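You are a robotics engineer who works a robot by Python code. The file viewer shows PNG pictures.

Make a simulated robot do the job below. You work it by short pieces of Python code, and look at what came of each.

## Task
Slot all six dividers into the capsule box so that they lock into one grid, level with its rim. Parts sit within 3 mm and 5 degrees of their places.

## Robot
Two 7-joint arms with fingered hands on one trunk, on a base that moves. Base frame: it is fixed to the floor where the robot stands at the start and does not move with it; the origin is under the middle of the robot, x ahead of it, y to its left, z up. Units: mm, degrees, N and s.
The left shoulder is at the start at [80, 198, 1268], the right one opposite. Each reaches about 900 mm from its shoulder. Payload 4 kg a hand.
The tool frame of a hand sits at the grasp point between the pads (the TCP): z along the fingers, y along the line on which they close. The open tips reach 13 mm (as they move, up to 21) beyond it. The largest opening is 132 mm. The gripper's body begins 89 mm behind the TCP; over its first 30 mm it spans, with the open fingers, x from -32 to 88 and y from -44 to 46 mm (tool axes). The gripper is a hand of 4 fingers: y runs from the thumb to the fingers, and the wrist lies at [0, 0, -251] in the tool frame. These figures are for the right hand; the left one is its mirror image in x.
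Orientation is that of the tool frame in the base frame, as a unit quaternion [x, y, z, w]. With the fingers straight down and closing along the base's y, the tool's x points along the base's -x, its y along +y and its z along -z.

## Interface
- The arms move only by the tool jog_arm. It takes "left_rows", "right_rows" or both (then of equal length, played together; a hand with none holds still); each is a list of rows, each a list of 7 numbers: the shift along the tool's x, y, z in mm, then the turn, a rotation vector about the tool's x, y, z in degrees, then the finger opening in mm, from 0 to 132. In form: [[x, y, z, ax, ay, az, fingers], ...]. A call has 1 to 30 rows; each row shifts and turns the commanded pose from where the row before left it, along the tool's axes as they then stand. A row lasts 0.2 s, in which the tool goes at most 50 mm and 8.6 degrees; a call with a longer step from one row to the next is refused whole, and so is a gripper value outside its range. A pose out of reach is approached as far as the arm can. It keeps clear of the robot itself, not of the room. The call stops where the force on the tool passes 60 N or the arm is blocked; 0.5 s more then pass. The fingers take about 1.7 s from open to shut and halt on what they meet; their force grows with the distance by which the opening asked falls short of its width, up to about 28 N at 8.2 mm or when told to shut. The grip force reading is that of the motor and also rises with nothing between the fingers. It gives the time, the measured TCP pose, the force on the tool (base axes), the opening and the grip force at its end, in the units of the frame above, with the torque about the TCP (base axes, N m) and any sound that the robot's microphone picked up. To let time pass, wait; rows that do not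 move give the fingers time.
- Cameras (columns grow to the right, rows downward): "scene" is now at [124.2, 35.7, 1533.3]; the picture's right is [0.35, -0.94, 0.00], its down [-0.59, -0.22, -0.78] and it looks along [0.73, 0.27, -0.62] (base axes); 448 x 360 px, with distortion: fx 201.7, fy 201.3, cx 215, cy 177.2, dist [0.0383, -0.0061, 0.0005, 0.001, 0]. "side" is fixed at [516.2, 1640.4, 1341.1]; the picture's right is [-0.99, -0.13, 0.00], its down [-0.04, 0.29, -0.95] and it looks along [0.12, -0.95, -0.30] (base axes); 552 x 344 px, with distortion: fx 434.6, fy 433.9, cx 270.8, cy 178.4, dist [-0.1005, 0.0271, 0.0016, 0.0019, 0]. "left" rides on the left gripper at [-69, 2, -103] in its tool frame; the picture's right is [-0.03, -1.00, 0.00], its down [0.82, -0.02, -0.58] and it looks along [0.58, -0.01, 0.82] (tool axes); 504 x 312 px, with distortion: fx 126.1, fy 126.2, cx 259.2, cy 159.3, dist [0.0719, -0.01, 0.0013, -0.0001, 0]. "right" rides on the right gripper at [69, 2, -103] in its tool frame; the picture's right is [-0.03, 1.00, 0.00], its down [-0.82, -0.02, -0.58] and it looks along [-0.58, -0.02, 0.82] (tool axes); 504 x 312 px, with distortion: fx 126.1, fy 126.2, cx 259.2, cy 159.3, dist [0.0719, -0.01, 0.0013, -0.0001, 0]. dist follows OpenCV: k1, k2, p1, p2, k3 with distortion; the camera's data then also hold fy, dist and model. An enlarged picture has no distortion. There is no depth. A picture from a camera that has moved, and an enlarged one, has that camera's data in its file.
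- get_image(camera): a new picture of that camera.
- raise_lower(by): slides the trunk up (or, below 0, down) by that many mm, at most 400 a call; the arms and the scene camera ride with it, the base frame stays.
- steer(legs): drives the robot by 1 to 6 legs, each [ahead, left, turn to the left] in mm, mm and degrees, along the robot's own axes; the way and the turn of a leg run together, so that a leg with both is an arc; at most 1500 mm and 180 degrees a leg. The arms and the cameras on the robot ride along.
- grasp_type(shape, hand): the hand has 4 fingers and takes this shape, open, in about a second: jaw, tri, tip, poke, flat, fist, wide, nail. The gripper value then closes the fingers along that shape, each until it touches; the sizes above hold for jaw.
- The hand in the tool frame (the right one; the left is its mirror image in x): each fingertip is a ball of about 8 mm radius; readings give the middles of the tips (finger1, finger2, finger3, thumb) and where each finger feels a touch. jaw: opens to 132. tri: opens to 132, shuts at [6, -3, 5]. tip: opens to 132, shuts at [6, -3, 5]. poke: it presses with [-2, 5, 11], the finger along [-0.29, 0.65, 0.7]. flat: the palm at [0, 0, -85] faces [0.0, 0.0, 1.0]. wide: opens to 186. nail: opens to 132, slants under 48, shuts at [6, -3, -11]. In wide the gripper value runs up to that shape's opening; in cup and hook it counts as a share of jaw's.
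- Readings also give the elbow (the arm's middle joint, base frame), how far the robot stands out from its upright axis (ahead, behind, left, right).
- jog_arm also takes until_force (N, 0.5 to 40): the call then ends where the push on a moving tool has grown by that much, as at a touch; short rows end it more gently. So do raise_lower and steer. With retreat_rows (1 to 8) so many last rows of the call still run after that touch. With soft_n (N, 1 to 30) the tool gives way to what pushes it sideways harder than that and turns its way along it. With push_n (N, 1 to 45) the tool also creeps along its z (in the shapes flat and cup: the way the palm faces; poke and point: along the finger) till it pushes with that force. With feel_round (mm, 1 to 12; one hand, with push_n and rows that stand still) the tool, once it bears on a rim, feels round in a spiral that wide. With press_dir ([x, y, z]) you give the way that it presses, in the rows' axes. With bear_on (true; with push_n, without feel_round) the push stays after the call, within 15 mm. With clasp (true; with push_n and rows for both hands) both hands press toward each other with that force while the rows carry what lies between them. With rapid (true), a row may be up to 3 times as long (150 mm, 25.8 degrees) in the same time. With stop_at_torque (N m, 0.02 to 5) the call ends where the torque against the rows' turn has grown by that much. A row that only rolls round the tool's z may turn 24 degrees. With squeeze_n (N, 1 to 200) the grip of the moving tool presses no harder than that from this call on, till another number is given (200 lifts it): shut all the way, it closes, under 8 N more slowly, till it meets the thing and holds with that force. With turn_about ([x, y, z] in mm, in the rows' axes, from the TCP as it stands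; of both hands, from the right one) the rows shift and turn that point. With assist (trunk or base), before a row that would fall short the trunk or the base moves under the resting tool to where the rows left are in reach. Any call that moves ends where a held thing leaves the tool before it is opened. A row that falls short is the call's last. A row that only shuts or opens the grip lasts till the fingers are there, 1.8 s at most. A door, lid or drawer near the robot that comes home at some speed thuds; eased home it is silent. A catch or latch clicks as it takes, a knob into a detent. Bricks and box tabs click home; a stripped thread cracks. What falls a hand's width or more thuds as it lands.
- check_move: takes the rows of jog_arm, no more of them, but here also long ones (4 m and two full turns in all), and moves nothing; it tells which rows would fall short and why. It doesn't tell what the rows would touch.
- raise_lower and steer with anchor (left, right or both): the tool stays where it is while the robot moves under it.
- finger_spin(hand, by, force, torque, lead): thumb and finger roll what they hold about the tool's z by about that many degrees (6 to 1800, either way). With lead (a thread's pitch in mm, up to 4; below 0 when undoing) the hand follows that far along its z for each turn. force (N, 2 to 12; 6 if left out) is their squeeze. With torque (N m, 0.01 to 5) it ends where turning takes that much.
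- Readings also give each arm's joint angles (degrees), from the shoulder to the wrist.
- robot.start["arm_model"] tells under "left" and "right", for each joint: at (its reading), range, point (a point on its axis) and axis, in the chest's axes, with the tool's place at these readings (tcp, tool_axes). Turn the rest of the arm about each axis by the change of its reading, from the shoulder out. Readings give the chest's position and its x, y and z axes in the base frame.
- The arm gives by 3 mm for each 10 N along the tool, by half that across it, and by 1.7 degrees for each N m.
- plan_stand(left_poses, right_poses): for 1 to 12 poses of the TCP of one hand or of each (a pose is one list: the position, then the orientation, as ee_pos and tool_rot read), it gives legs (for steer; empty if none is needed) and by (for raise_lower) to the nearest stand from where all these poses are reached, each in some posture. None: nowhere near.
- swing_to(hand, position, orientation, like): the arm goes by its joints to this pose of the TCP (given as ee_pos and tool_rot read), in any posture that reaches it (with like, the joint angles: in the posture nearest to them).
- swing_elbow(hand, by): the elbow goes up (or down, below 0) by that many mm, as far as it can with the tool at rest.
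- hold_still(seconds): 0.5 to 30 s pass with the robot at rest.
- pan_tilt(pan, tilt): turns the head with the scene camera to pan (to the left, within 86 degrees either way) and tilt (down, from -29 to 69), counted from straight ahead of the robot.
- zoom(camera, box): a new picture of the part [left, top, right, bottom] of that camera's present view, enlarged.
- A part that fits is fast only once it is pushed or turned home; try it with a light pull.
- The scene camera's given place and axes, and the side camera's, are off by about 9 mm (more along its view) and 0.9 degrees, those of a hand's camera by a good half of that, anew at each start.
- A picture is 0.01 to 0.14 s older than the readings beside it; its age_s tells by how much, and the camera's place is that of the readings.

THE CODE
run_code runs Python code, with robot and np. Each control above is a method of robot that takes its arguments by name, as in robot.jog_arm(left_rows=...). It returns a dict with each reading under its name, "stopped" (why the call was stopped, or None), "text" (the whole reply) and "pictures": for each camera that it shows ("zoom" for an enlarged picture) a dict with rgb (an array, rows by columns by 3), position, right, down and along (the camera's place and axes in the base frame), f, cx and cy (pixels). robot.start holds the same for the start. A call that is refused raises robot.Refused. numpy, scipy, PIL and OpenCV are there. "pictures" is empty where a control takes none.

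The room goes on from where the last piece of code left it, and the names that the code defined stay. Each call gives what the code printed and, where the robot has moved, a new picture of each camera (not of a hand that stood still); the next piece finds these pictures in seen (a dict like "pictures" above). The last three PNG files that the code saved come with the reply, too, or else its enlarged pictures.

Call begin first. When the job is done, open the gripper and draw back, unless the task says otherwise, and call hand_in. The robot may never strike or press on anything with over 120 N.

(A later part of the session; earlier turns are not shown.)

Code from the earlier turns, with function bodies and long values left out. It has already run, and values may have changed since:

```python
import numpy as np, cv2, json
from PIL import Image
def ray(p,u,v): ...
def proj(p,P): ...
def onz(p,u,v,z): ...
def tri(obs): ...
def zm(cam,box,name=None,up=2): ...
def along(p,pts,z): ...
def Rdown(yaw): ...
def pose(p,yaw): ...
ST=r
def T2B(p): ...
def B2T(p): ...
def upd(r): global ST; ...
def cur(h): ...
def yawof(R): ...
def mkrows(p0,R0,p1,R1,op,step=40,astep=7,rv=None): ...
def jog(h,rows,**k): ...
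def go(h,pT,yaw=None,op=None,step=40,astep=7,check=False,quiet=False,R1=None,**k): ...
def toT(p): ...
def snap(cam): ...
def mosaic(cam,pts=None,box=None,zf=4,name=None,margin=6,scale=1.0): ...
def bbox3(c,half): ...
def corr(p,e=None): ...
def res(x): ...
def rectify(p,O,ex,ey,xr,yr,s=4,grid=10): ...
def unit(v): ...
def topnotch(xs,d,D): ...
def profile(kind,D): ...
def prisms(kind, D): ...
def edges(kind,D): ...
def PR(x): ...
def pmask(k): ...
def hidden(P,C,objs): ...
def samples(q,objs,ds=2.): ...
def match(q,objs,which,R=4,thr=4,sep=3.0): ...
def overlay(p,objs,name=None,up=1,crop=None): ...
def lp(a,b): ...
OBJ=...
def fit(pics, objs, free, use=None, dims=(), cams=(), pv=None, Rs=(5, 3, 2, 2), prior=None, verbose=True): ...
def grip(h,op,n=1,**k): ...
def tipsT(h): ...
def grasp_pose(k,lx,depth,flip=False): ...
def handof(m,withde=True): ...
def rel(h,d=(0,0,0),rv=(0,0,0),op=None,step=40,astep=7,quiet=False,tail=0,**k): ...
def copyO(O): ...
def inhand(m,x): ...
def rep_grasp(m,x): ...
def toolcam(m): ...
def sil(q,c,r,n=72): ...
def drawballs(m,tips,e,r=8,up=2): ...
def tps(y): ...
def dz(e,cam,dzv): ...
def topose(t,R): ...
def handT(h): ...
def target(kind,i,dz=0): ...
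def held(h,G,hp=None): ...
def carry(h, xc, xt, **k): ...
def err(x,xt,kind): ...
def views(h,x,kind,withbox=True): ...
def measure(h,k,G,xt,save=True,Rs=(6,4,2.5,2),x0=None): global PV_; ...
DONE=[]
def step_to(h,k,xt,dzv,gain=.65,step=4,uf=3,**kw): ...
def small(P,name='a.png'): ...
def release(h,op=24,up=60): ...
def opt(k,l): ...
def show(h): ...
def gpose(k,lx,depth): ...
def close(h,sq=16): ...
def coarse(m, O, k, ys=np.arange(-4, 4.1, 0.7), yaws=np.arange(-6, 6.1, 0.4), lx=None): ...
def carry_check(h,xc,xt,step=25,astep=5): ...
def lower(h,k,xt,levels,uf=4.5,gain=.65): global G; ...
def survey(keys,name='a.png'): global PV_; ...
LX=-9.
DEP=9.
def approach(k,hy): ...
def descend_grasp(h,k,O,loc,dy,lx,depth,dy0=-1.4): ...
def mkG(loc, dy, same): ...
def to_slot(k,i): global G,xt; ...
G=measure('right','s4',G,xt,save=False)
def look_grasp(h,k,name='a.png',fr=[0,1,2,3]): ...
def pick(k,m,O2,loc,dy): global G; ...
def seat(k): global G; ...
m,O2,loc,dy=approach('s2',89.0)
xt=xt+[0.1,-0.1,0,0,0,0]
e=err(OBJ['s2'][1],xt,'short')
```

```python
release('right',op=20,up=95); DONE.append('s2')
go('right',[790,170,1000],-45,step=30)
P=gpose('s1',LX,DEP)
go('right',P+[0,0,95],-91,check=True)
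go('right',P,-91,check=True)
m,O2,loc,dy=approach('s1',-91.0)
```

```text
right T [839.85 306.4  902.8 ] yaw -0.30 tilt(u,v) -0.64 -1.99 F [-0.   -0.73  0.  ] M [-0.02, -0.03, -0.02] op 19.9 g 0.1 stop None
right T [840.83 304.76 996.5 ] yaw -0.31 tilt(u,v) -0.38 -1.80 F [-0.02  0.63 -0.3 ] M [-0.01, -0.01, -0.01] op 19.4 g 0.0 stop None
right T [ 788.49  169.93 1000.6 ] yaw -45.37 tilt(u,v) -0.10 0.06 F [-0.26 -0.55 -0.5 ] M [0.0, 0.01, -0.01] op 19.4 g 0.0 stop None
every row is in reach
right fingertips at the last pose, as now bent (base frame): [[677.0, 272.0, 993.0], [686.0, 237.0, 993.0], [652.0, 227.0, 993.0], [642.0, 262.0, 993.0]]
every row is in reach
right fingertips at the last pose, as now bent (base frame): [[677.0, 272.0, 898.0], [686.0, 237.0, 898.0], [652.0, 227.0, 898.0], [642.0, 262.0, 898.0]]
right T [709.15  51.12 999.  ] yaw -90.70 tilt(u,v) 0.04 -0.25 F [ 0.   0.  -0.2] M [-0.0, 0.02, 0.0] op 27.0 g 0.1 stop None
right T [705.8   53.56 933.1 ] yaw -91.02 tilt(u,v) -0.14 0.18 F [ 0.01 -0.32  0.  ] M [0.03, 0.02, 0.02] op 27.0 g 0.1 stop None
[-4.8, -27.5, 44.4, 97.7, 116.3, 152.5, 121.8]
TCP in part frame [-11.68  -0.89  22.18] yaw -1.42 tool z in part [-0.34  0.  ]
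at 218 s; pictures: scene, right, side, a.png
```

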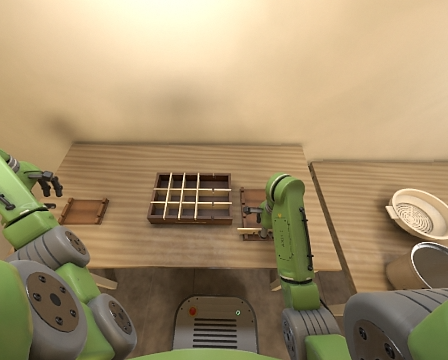

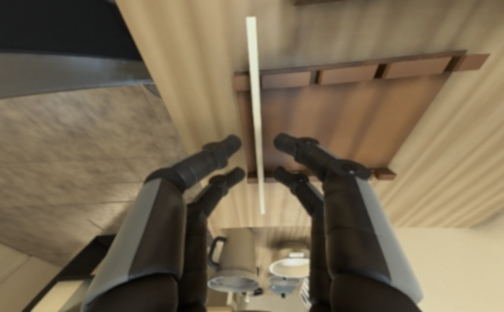

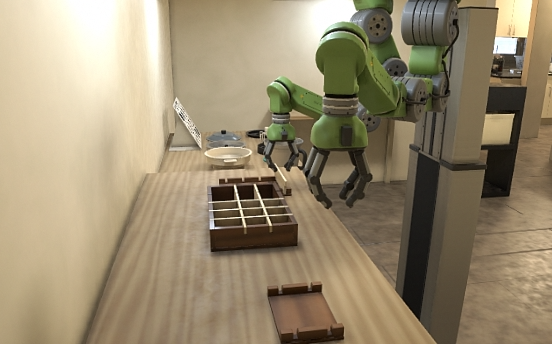

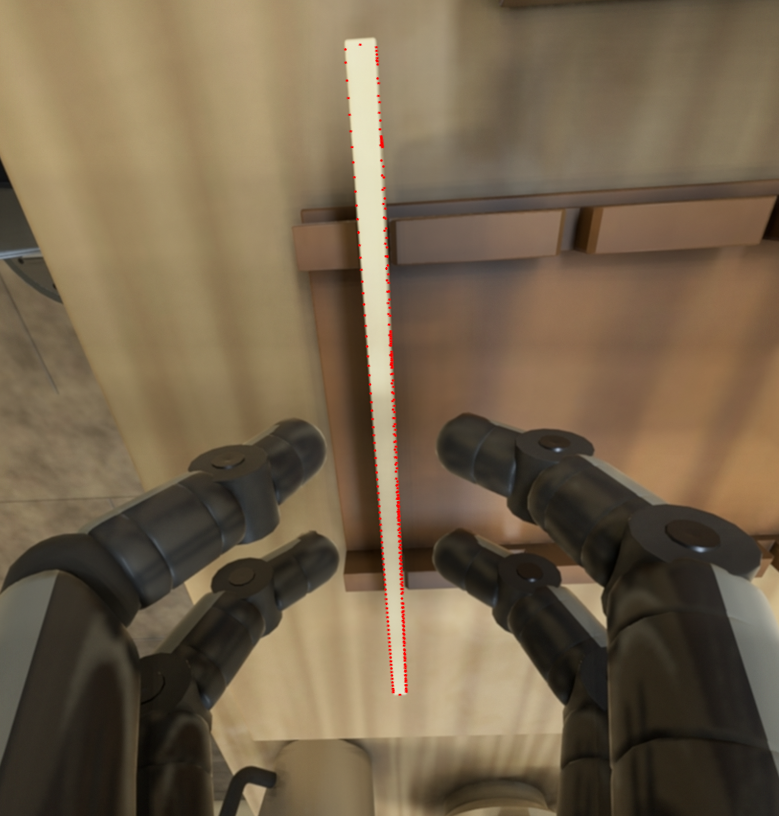

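```python
if pick('s1',m,O2,loc,dy): to_slot('s1',4)
```

```text
right T [708.1   52.16 903.3 ] yaw -91.02 tilt(u,v) -0.14 0.18 F [-0.29  0.08  0.  ] M [-0.02, 0.02, 0.0] op 27.0 g 0.1 stop None
TCP in part frame [-10.29   0.83  -7.9 ] yaw -1.49 tool z in part [-0.31 -0.04]
right T [706.97  51.13 903.8 ] yaw -91.02 tilt(u,v) -0.04 0.25 F [ 0.04 -0.22 -0.6 ] M [-0.02, -0.02, -0.04] op 27.0 g 0.1 stop None
TCP in part frame [-8.99 -0.42 -8.49] yaw -1.48 tool z in part [-0.25  0.06]
right T [707.06  51.1  903.7 ] yaw -91.02 tilt(u,v) -0.04 0.25 F [ 0.37 -0.52  0.3 ] M [0.0, 0.0, -0.01] op 10.2 g 16.6 stop None
[[18.0, 6.9, 3.2], [-17.8, 8.2, 2.8], [-18.3, -8.1, 3.1], [17.9, -9.6, 2.8]] [[18.1, 1.4, 2.7], [-19.6, 3.5, 2.8], [-17.5, -2.9, 2.5], [18.2, -3.7, 2.6]]
right T [707.57  51.06 926.5 ] yaw -91.02 tilt(u,v) -0.04 0.25 F [-0.72 -0.31 -0.6 ] M [-0.01, -0.01, -0.02] op 10.2 g 16.3 stop None
right T [706.02  51.1  990.2 ] yaw -91.02 tilt(u,v) -0.04 0.25 F [-0.15  0.56 -0.9 ] M [0.02, 0.0, 0.0] op 10.1 g 15.8 stop None
18 every row is in reach
right T [840.36 240.09 988.  ] yaw -1.60 tilt(u,v) -0.34 0.05 F [-0.27  0.5  -0.1 ] M [0.01, 0.01, 0.02] op 10.1 g 16.0 stop None
right T [839.69 240.28 964.3 ] yaw -1.01 tilt(u,v) 0.45 -0.07 F [ 0.38 -0.11 -0.3 ] M [-0.03, -0.0, 0.02] op 10.1 g 16.3 stop None
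[-26.6, 6.6, 48.1, 54.2, 126.4, 139.1, 64.1]
s1 [848.24 241.21 974.     0.56  -0.66   0.45] sd [0.11 0.06 0.08 0.03 0.06 0.08] n [249, 236, 265]
res 0.54
TCP in part frame [-8.97  0.21 -9.4 ] yaw -1.53 tool z in part [-0.36 -0.54]
err(along,across,z,yaw,pitch,roll) [-0.23  0.2  59.98  0.32 -0.66  0.45] tabs [-0.22 58.83] [ 0.89 61.13] bottom [0.33 0.58]
at 231 s; pictures: scene, right, side, a.png
```

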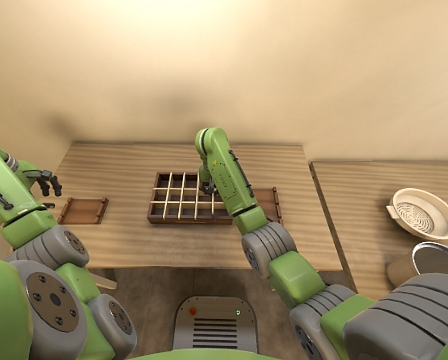

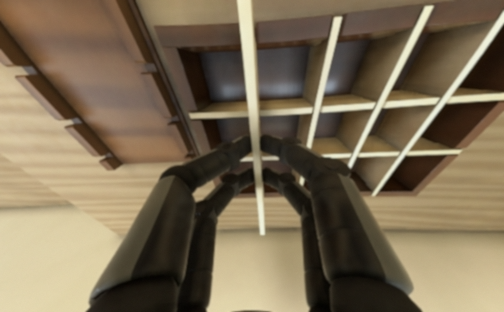

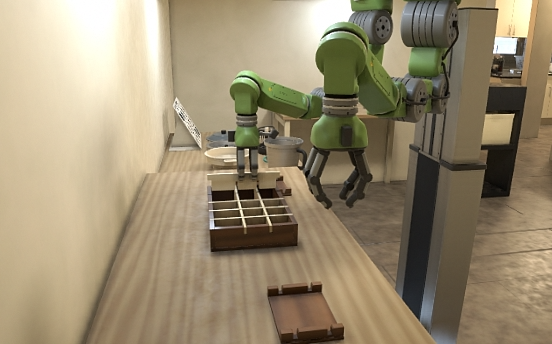

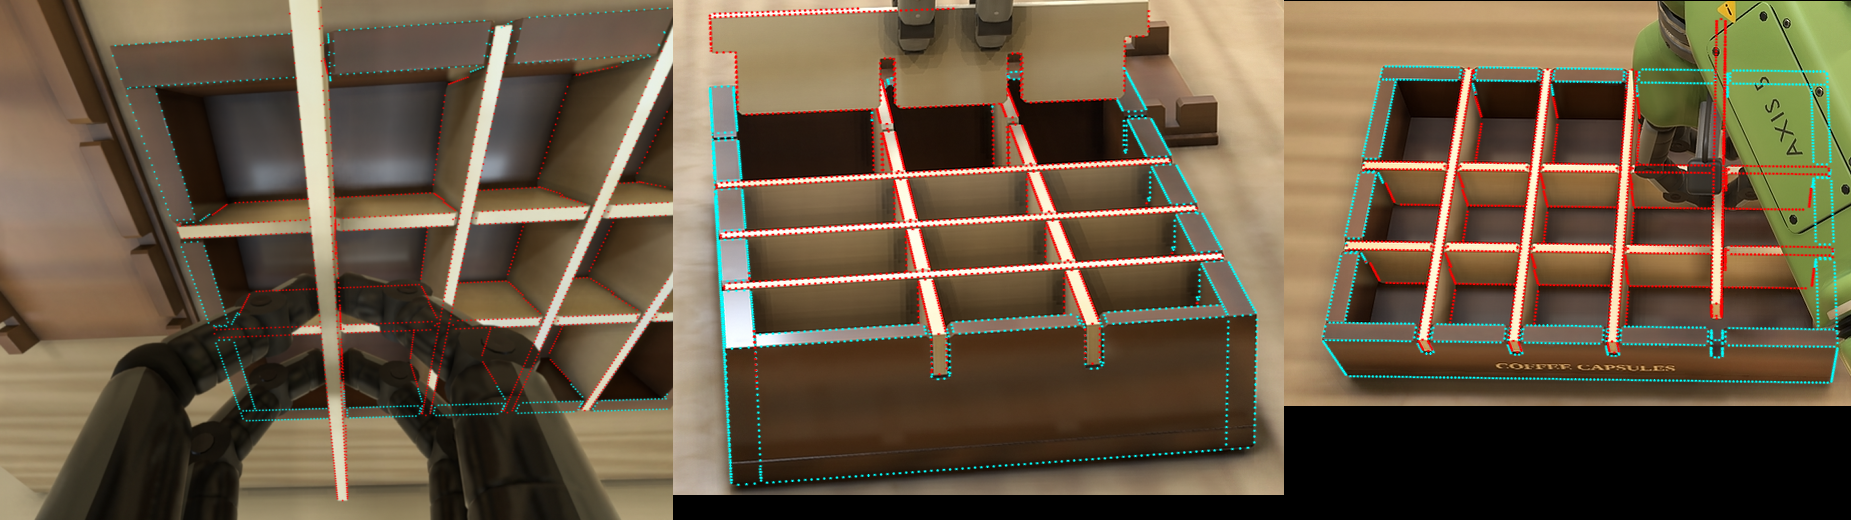

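```python
xt=xt+[0.2,-0.1,0,0,0,0]
lower('right','s1',xt,[53,42,27],gain=.65,uf=4)
e=err(OBJ['s1'][1],xt,'short')
if not ST['stopped'] and abs(e[1])<1.6 and abs(e[3])<.6: print(seat('s1'))
```

```text
right T [839.47 240.24 958.7 ] yaw -1.48 tilt(u,v) -0.15 -0.21 F [-0.37 -0.2  -0.5 ] M [-0.03, -0.05, -0.01] op 10.1 g 15.8 stop None
s1 [848.51 240.72 967.72   0.01  -0.12   0.36] sd [0.11 0.06 0.08 0.03 0.07 0.09] n [224, 241, 104]
res 0.54
TCP in part frame [-9.01  0.22 -9.36] yaw -1.52 tool z in part [-0.34 -0.53]
err(along,across,z,yaw,pitch,roll) [-0.18 -0.19 53.7  -0.24 -0.12  0.36] tabs [ 0.34 53.49] [-0.5  53.91] bottom [-0.07  0.12]
right T [839.54 240.85 948.5 ] yaw -1.12 tilt(u,v) -0.33 -0.65 F [ 0.59  0.24 -0.4 ] M [0.01, -0.01, 0.0] op 10.1 g 16.1 stop None
s1 [849.   240.9  957.48   0.35   0.05  -0.05] sd [0.13 0.06 0.08 0.03 0.07 0.09] n [229, 234, 91]
res 0.54
TCP in part frame [-8.98  0.22 -9.43] yaw -1.52 tool z in part [-0.34 -0.51]
err(along,across,z,yaw,pitch,roll) [ 0.32 -0.02 43.46  0.11  0.05 -0.05] tabs [-0.22 43.55] [ 0.16 43.36] bottom [ 0.27 -0.06]
right T [839.63 241.14 930.4 ] yaw -1.24 tilt(u,v) -0.22 -0.66 F [-2.67 -0.57  1.6 ] M [-0.01, -0.12, -0.01] op 10.1 g 15.6 stop None
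s1 [849.18 241.74 941.06   0.16  -0.15  -0.28] sd [0.22 0.06 0.11 0.03 0.1  0.09] n [233, 144, 82]
res 0.57
TCP in part frame [-9.11  0.22 -9.77] yaw -1.39 tool z in part [-0.4  -0.25]
err(along,across,z,yaw,pitch,roll) [ 0.5   0.82 27.04 -0.09 -0.15 -0.28] tabs [ 0.89 26.77] [ 0.59 27.31] bottom [0.63 0.59]
err(along,across,z,yaw,pitch,roll) [ 0.5   0.82 27.04 -0.09 -0.15 -0.28] tabs [ 0.89 26.77] [ 0.59 27.31] bottom [0.63 0.59]
right T [837.39 240.96 922.  ] yaw -1.24 tilt(u,v) -0.33 -0.64 F [-0.17  1.2  -0.8 ] M [-0.01, -0.03, 0.05] op 10.2 g 16.0 stop None
s1 [847.99 240.8  932.53   0.36  -0.18  -0.36] sd [0.15 0.05 0.07 0.03 0.06 0.08] n [227, 212, 69]
res 0.57
TCP in part frame [-8.81  0.12 -9.45] yaw -1.55 tool z in part [-0.64 -0.2 ]
err(along,across,z,yaw,pitch,roll) [-0.69 -0.1  18.5   0.12 -0.18 -0.36] tabs [-0.42 18.2 ] [-0.01 18.81] bottom [-0.54 -0.41]
right T [838.34 240.99 914.4 ] yaw -1.24 tilt(u,v) -0.49 -0.16 F [-1.44 -0.31  0.2 ] M [-0.02, -0.0, 0.0] op 10.1 g 15.5 stop None
s1 [849.45 240.89 924.37   0.25   0.03  -0.08] sd [0.26 0.05 0.07 0.03 0.06 0.09] n [220, 189, 75]
res 0.55
TCP in part frame [-9.12  0.1  -9.5 ] yaw -1.48 tool z in part [-0.54 -0.06]
err(along,across,z,yaw,pitch,roll) [ 0.77 -0.02 10.34  0.01  0.03 -0.08] tabs [-0.06 10.4 ] [-0.04 10.29] bottom [ 0.75 -0.09]
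right T [839.92 241.05 903.5 ] yaw -1.35 tilt(u,v) -0.34 0.05 F [-0.43 -1.12  3.3 ] M [0.01, -0.0, 0.01] op 10.1 g 15.7 stop None
s1 [848.76 240.94 913.96   0.14   0.01  -0.21] sd [0.45 0.05 0.08 0.04 0.07 0.1 ] n [169, 153, 66]
res 0.55
TCP in part frame [-9.1   0.14 -9.7 ] yaw -1.40 tool z in part [-0.47  0.15]
err(along,across,z,yaw,pitch,roll) [ 0.08  0.03 -0.06 -0.1   0.01 -0.21] tabs [ 0.14 -0.05] [-0.22 -0.07] bottom [ 0.07 -0.15]
[[18.2, 1.9, 2.9], [-18.8, 2.7, 2.4], [-18.2, -3.1, 3.1], [18.0, -4.4, 3.2]]
True
at 240 s; pictures: scene, right, side, a.png
```

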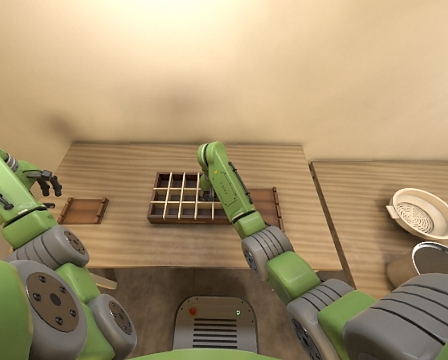

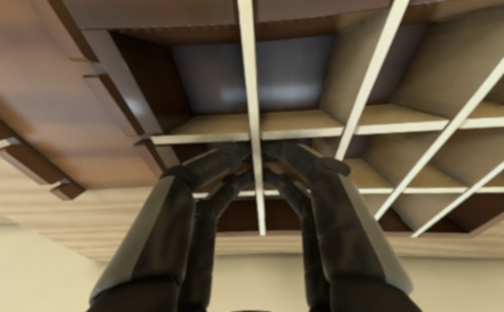

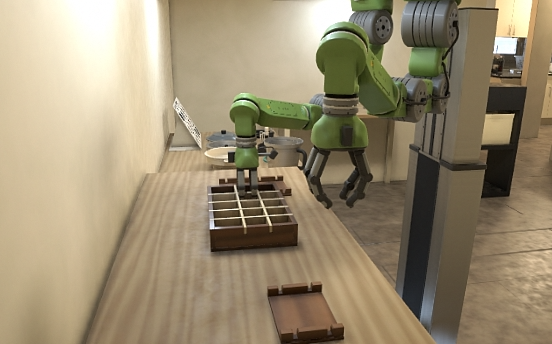

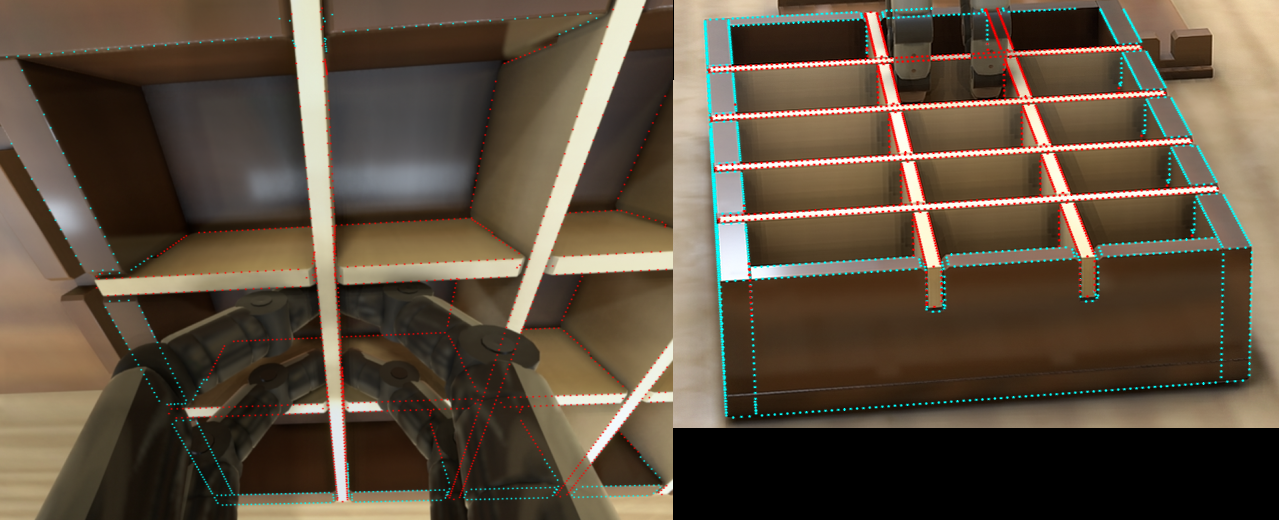

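```python
release('right',op=20,up=110); DONE.append('s1')
go('right',[780,-40,1060],0,op=132,step=30)
grip('right',132,2); grip('left',132,2)
survey(DONE,name='z.png')
for p,n in zip(PV_,'ab'): Image.fromarray(cv2.resize(p['rgb'],None,fx=2,fy=2,interpolation=cv2.INTER_CUBIC)).save(n+'.png')
```

```text
right T [840.04 241.12 903.1 ] yaw -1.13 tilt(u,v) -0.47 -0.04 F [0.84 0.38 0.4 ] M [-0.02, -0.0, 0.0] op 19.2 g 0.1 stop None
right T [ 839.15  242.01 1011.6 ] yaw -1.24 tilt(u,v) -0.24 -0.08 F [ 0.67 -0.2   0.1 ] M [-0.02, -0.02, 0.02] op 18.9 g 0.1 stop None
right T [ 777.95  -40.68 1060.  ] yaw -0.09 tilt(u,v) -0.45 0.07 F [ 0.3 -0.4  0. ] M [-0.02, 0.01, 0.02] op 130.9 g 0.0 stop None
right T [ 778.03  -41.12 1060.5 ] yaw -0.20 tilt(u,v) -0.45 0.07 F [-0.6   0.07  0.  ] M [0.02, 0.01, -0.03] op 130.9 g 0.0 stop None
left T [ 727.64  737.52 1073.4 ] yaw -89.88 tilt(u,v) -0.07 0.09 F [-0.44  0.65  0.4 ] M [0.02, -0.01, -0.04] op 131.5 g 0.0 stop None
LR [870.09 326.57 913.88 -89.74  -0.05   0.13] sd [0.21 0.35 0.13 0.03 0.07 0.16] n [221, 402]
LL [808.37 326.28 913.72 -89.7   -0.05   0.1 ] sd [0.21 0.34 0.12 0.03 0.06 0.15] n [255, 407]
s4 [847.74 425.09 913.71   0.46  -0.04   0.22] sd [0.3  0.27 0.07 0.07 0.06 0.3 ] n [193, 240]
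s3 [848.01 367.98 913.72   0.26  -0.03   0.18] sd [0.34 0.27 0.07 0.07 0.06 0.24] n [185, 227]
s2 [848.29 306.11 913.74   0.26  -0.03   0.11] sd [0.35 0.28 0.08 0.08 0.07 0.21] n [185, 216]
s1 [848.64 240.65 913.74   0.29  -0.05  -1.53] sd [0.4  0.29 0.09 0.12 0.07 0.49] n [182, 93]
box [848.11 326.48 914.02   0.25   0.     0.  ] sd [0.21 0.26 0.02] n [1057, 1148]
res 0.34
LR err(along,across,z,yaw,pitch,roll) [ 0.01  0.12 -0.14  0.01 -0.05  0.13] tabs [ 0.14 -0.27] [ 0.18 -0.02] bottom [0.05 0.23]
LL err(along,across,z,yaw,pitch,roll) [ 0.03  0.15 -0.3   0.05 -0.05  0.1 ] tabs [ 0.06 -0.43] [ 0.31 -0.17] bottom [0.07 0.24]
s4 err(along,across,z,yaw,pitch,roll) [ 0.06  0.05 -0.32  0.21 -0.04  0.22] tabs [-0.25 -0.38] [ 0.48 -0.25] bottom [0.09 0.24]
s3 err(along,across,z,yaw,pitch,roll) [ 0.08 -0.36 -0.3   0.01 -0.03  0.18] tabs [-0.33 -0.35] [-0.28 -0.25] bottom [ 0.11 -0.21]
s2 err(along,across,z,yaw,pitch,roll) [ 0.09 -0.5  -0.28  0.01 -0.03  0.11] tabs [-0.48 -0.33] [-0.45 -0.23] bottom [ 0.12 -0.41]
s1 err(along,across,z,yaw,pitch,roll) [ 0.16 -0.16 -0.28  0.04 -0.05 -1.53] tabs [-0.7  -0.36] [-0.54 -0.19] bottom [ 0.2  -1.46]
at 250 s; pictures: scene, right, left, side, z.png, a.png, b.png
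```

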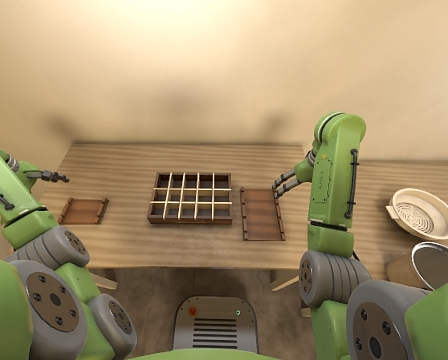

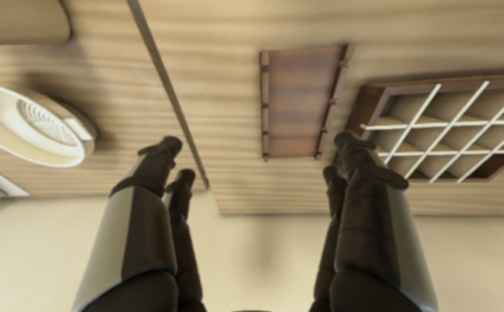

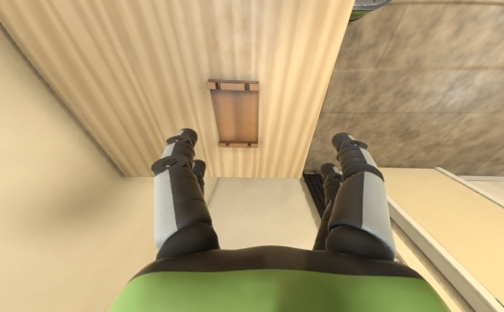

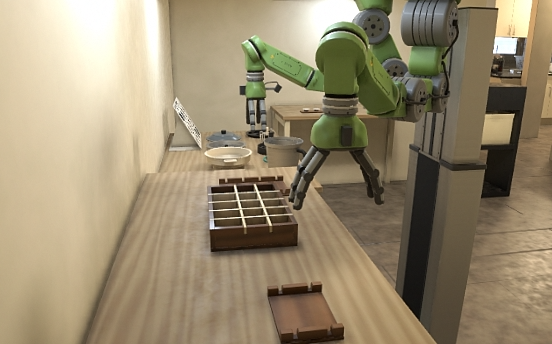

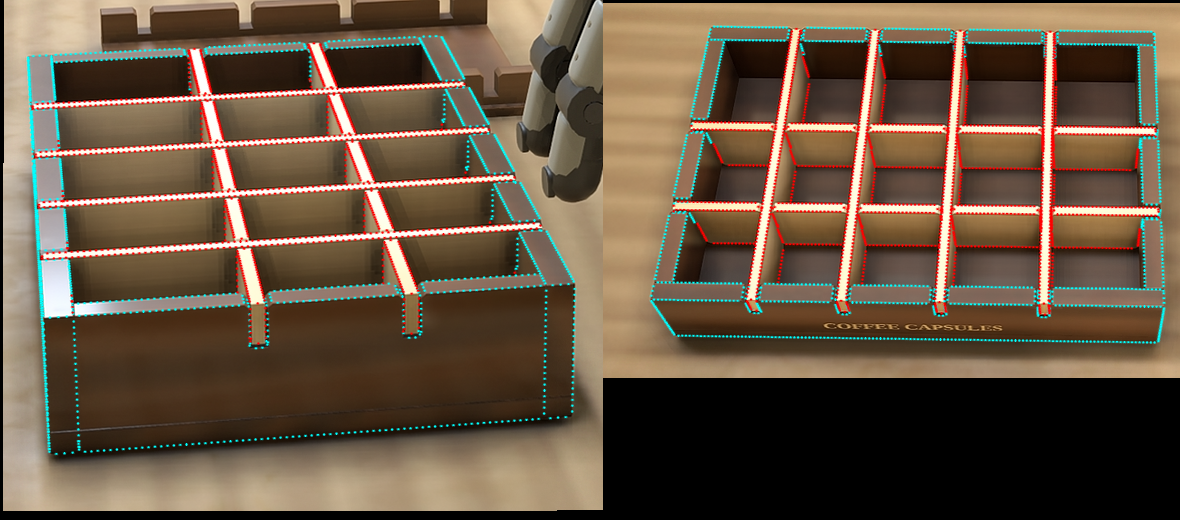

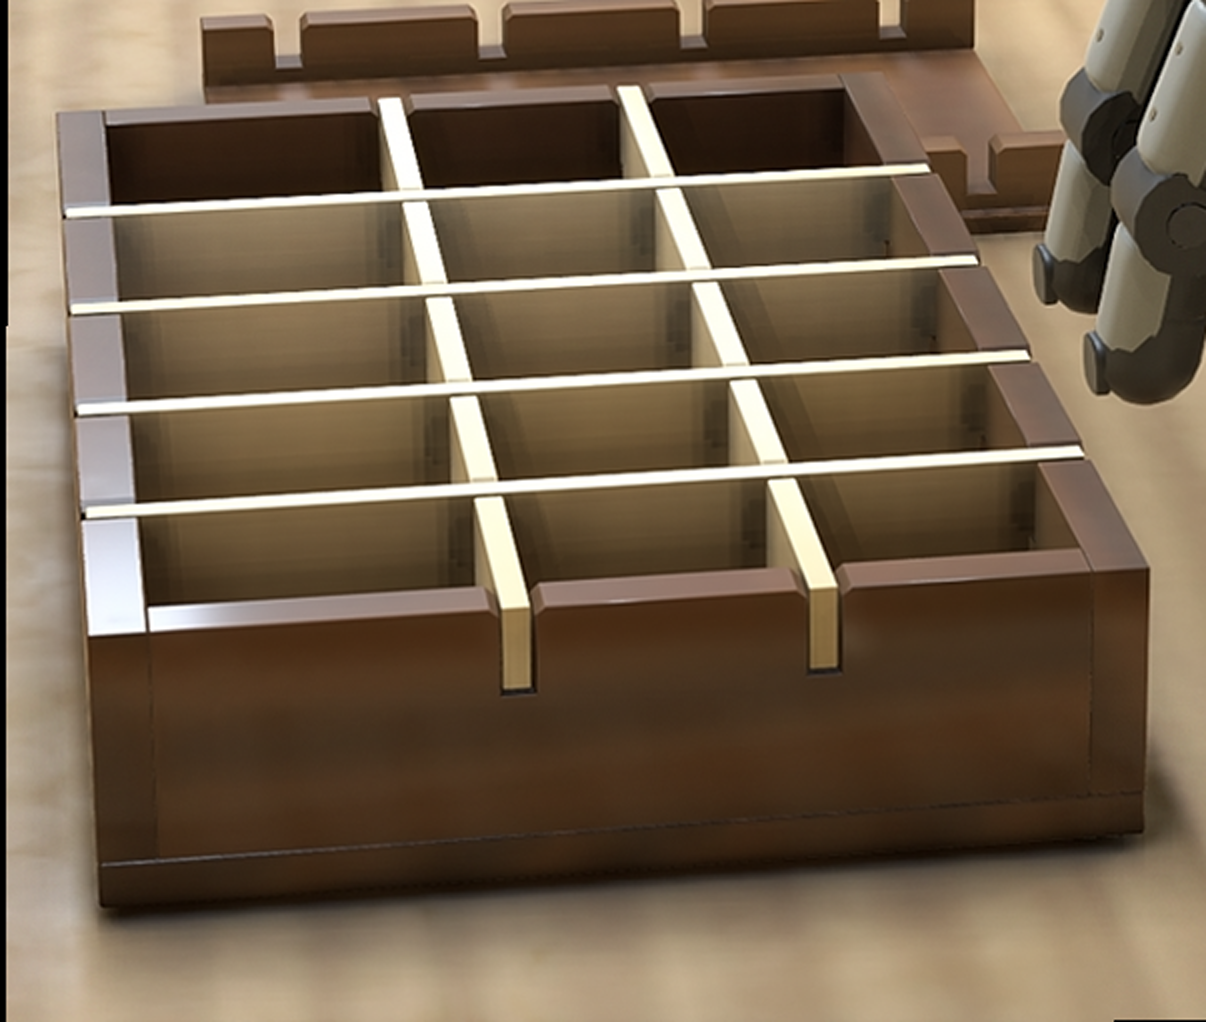

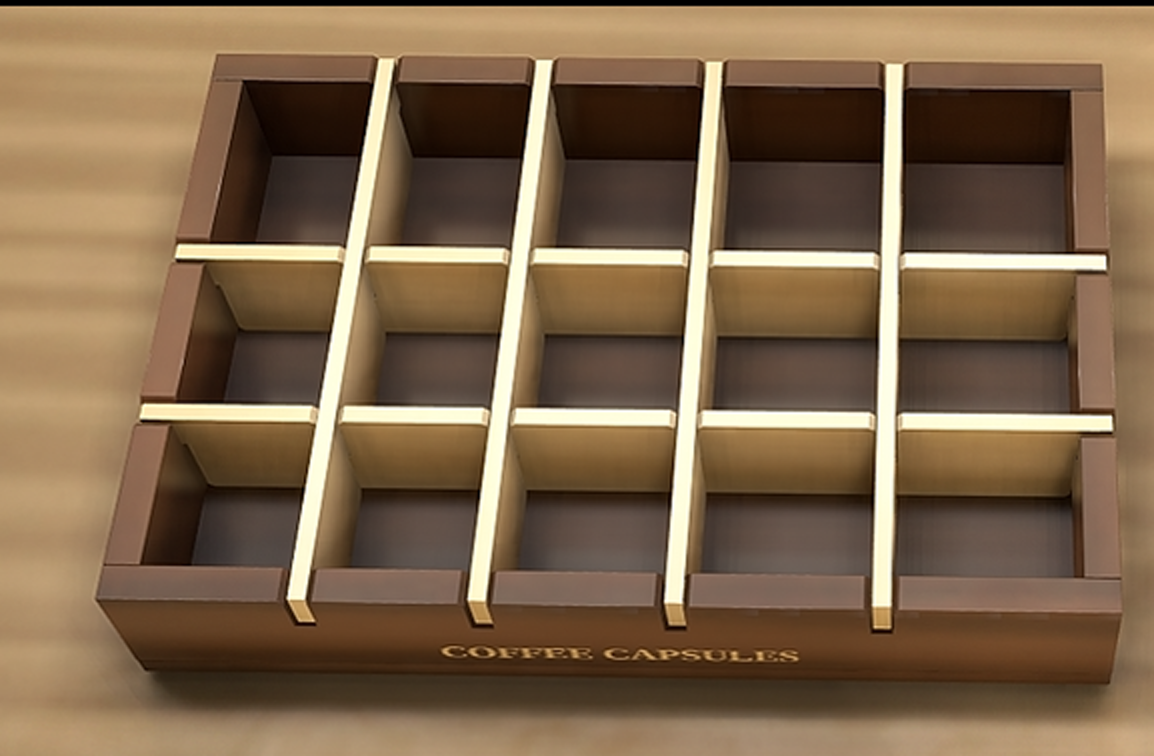

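Request:
hand_in()

```text
Handed in.
```

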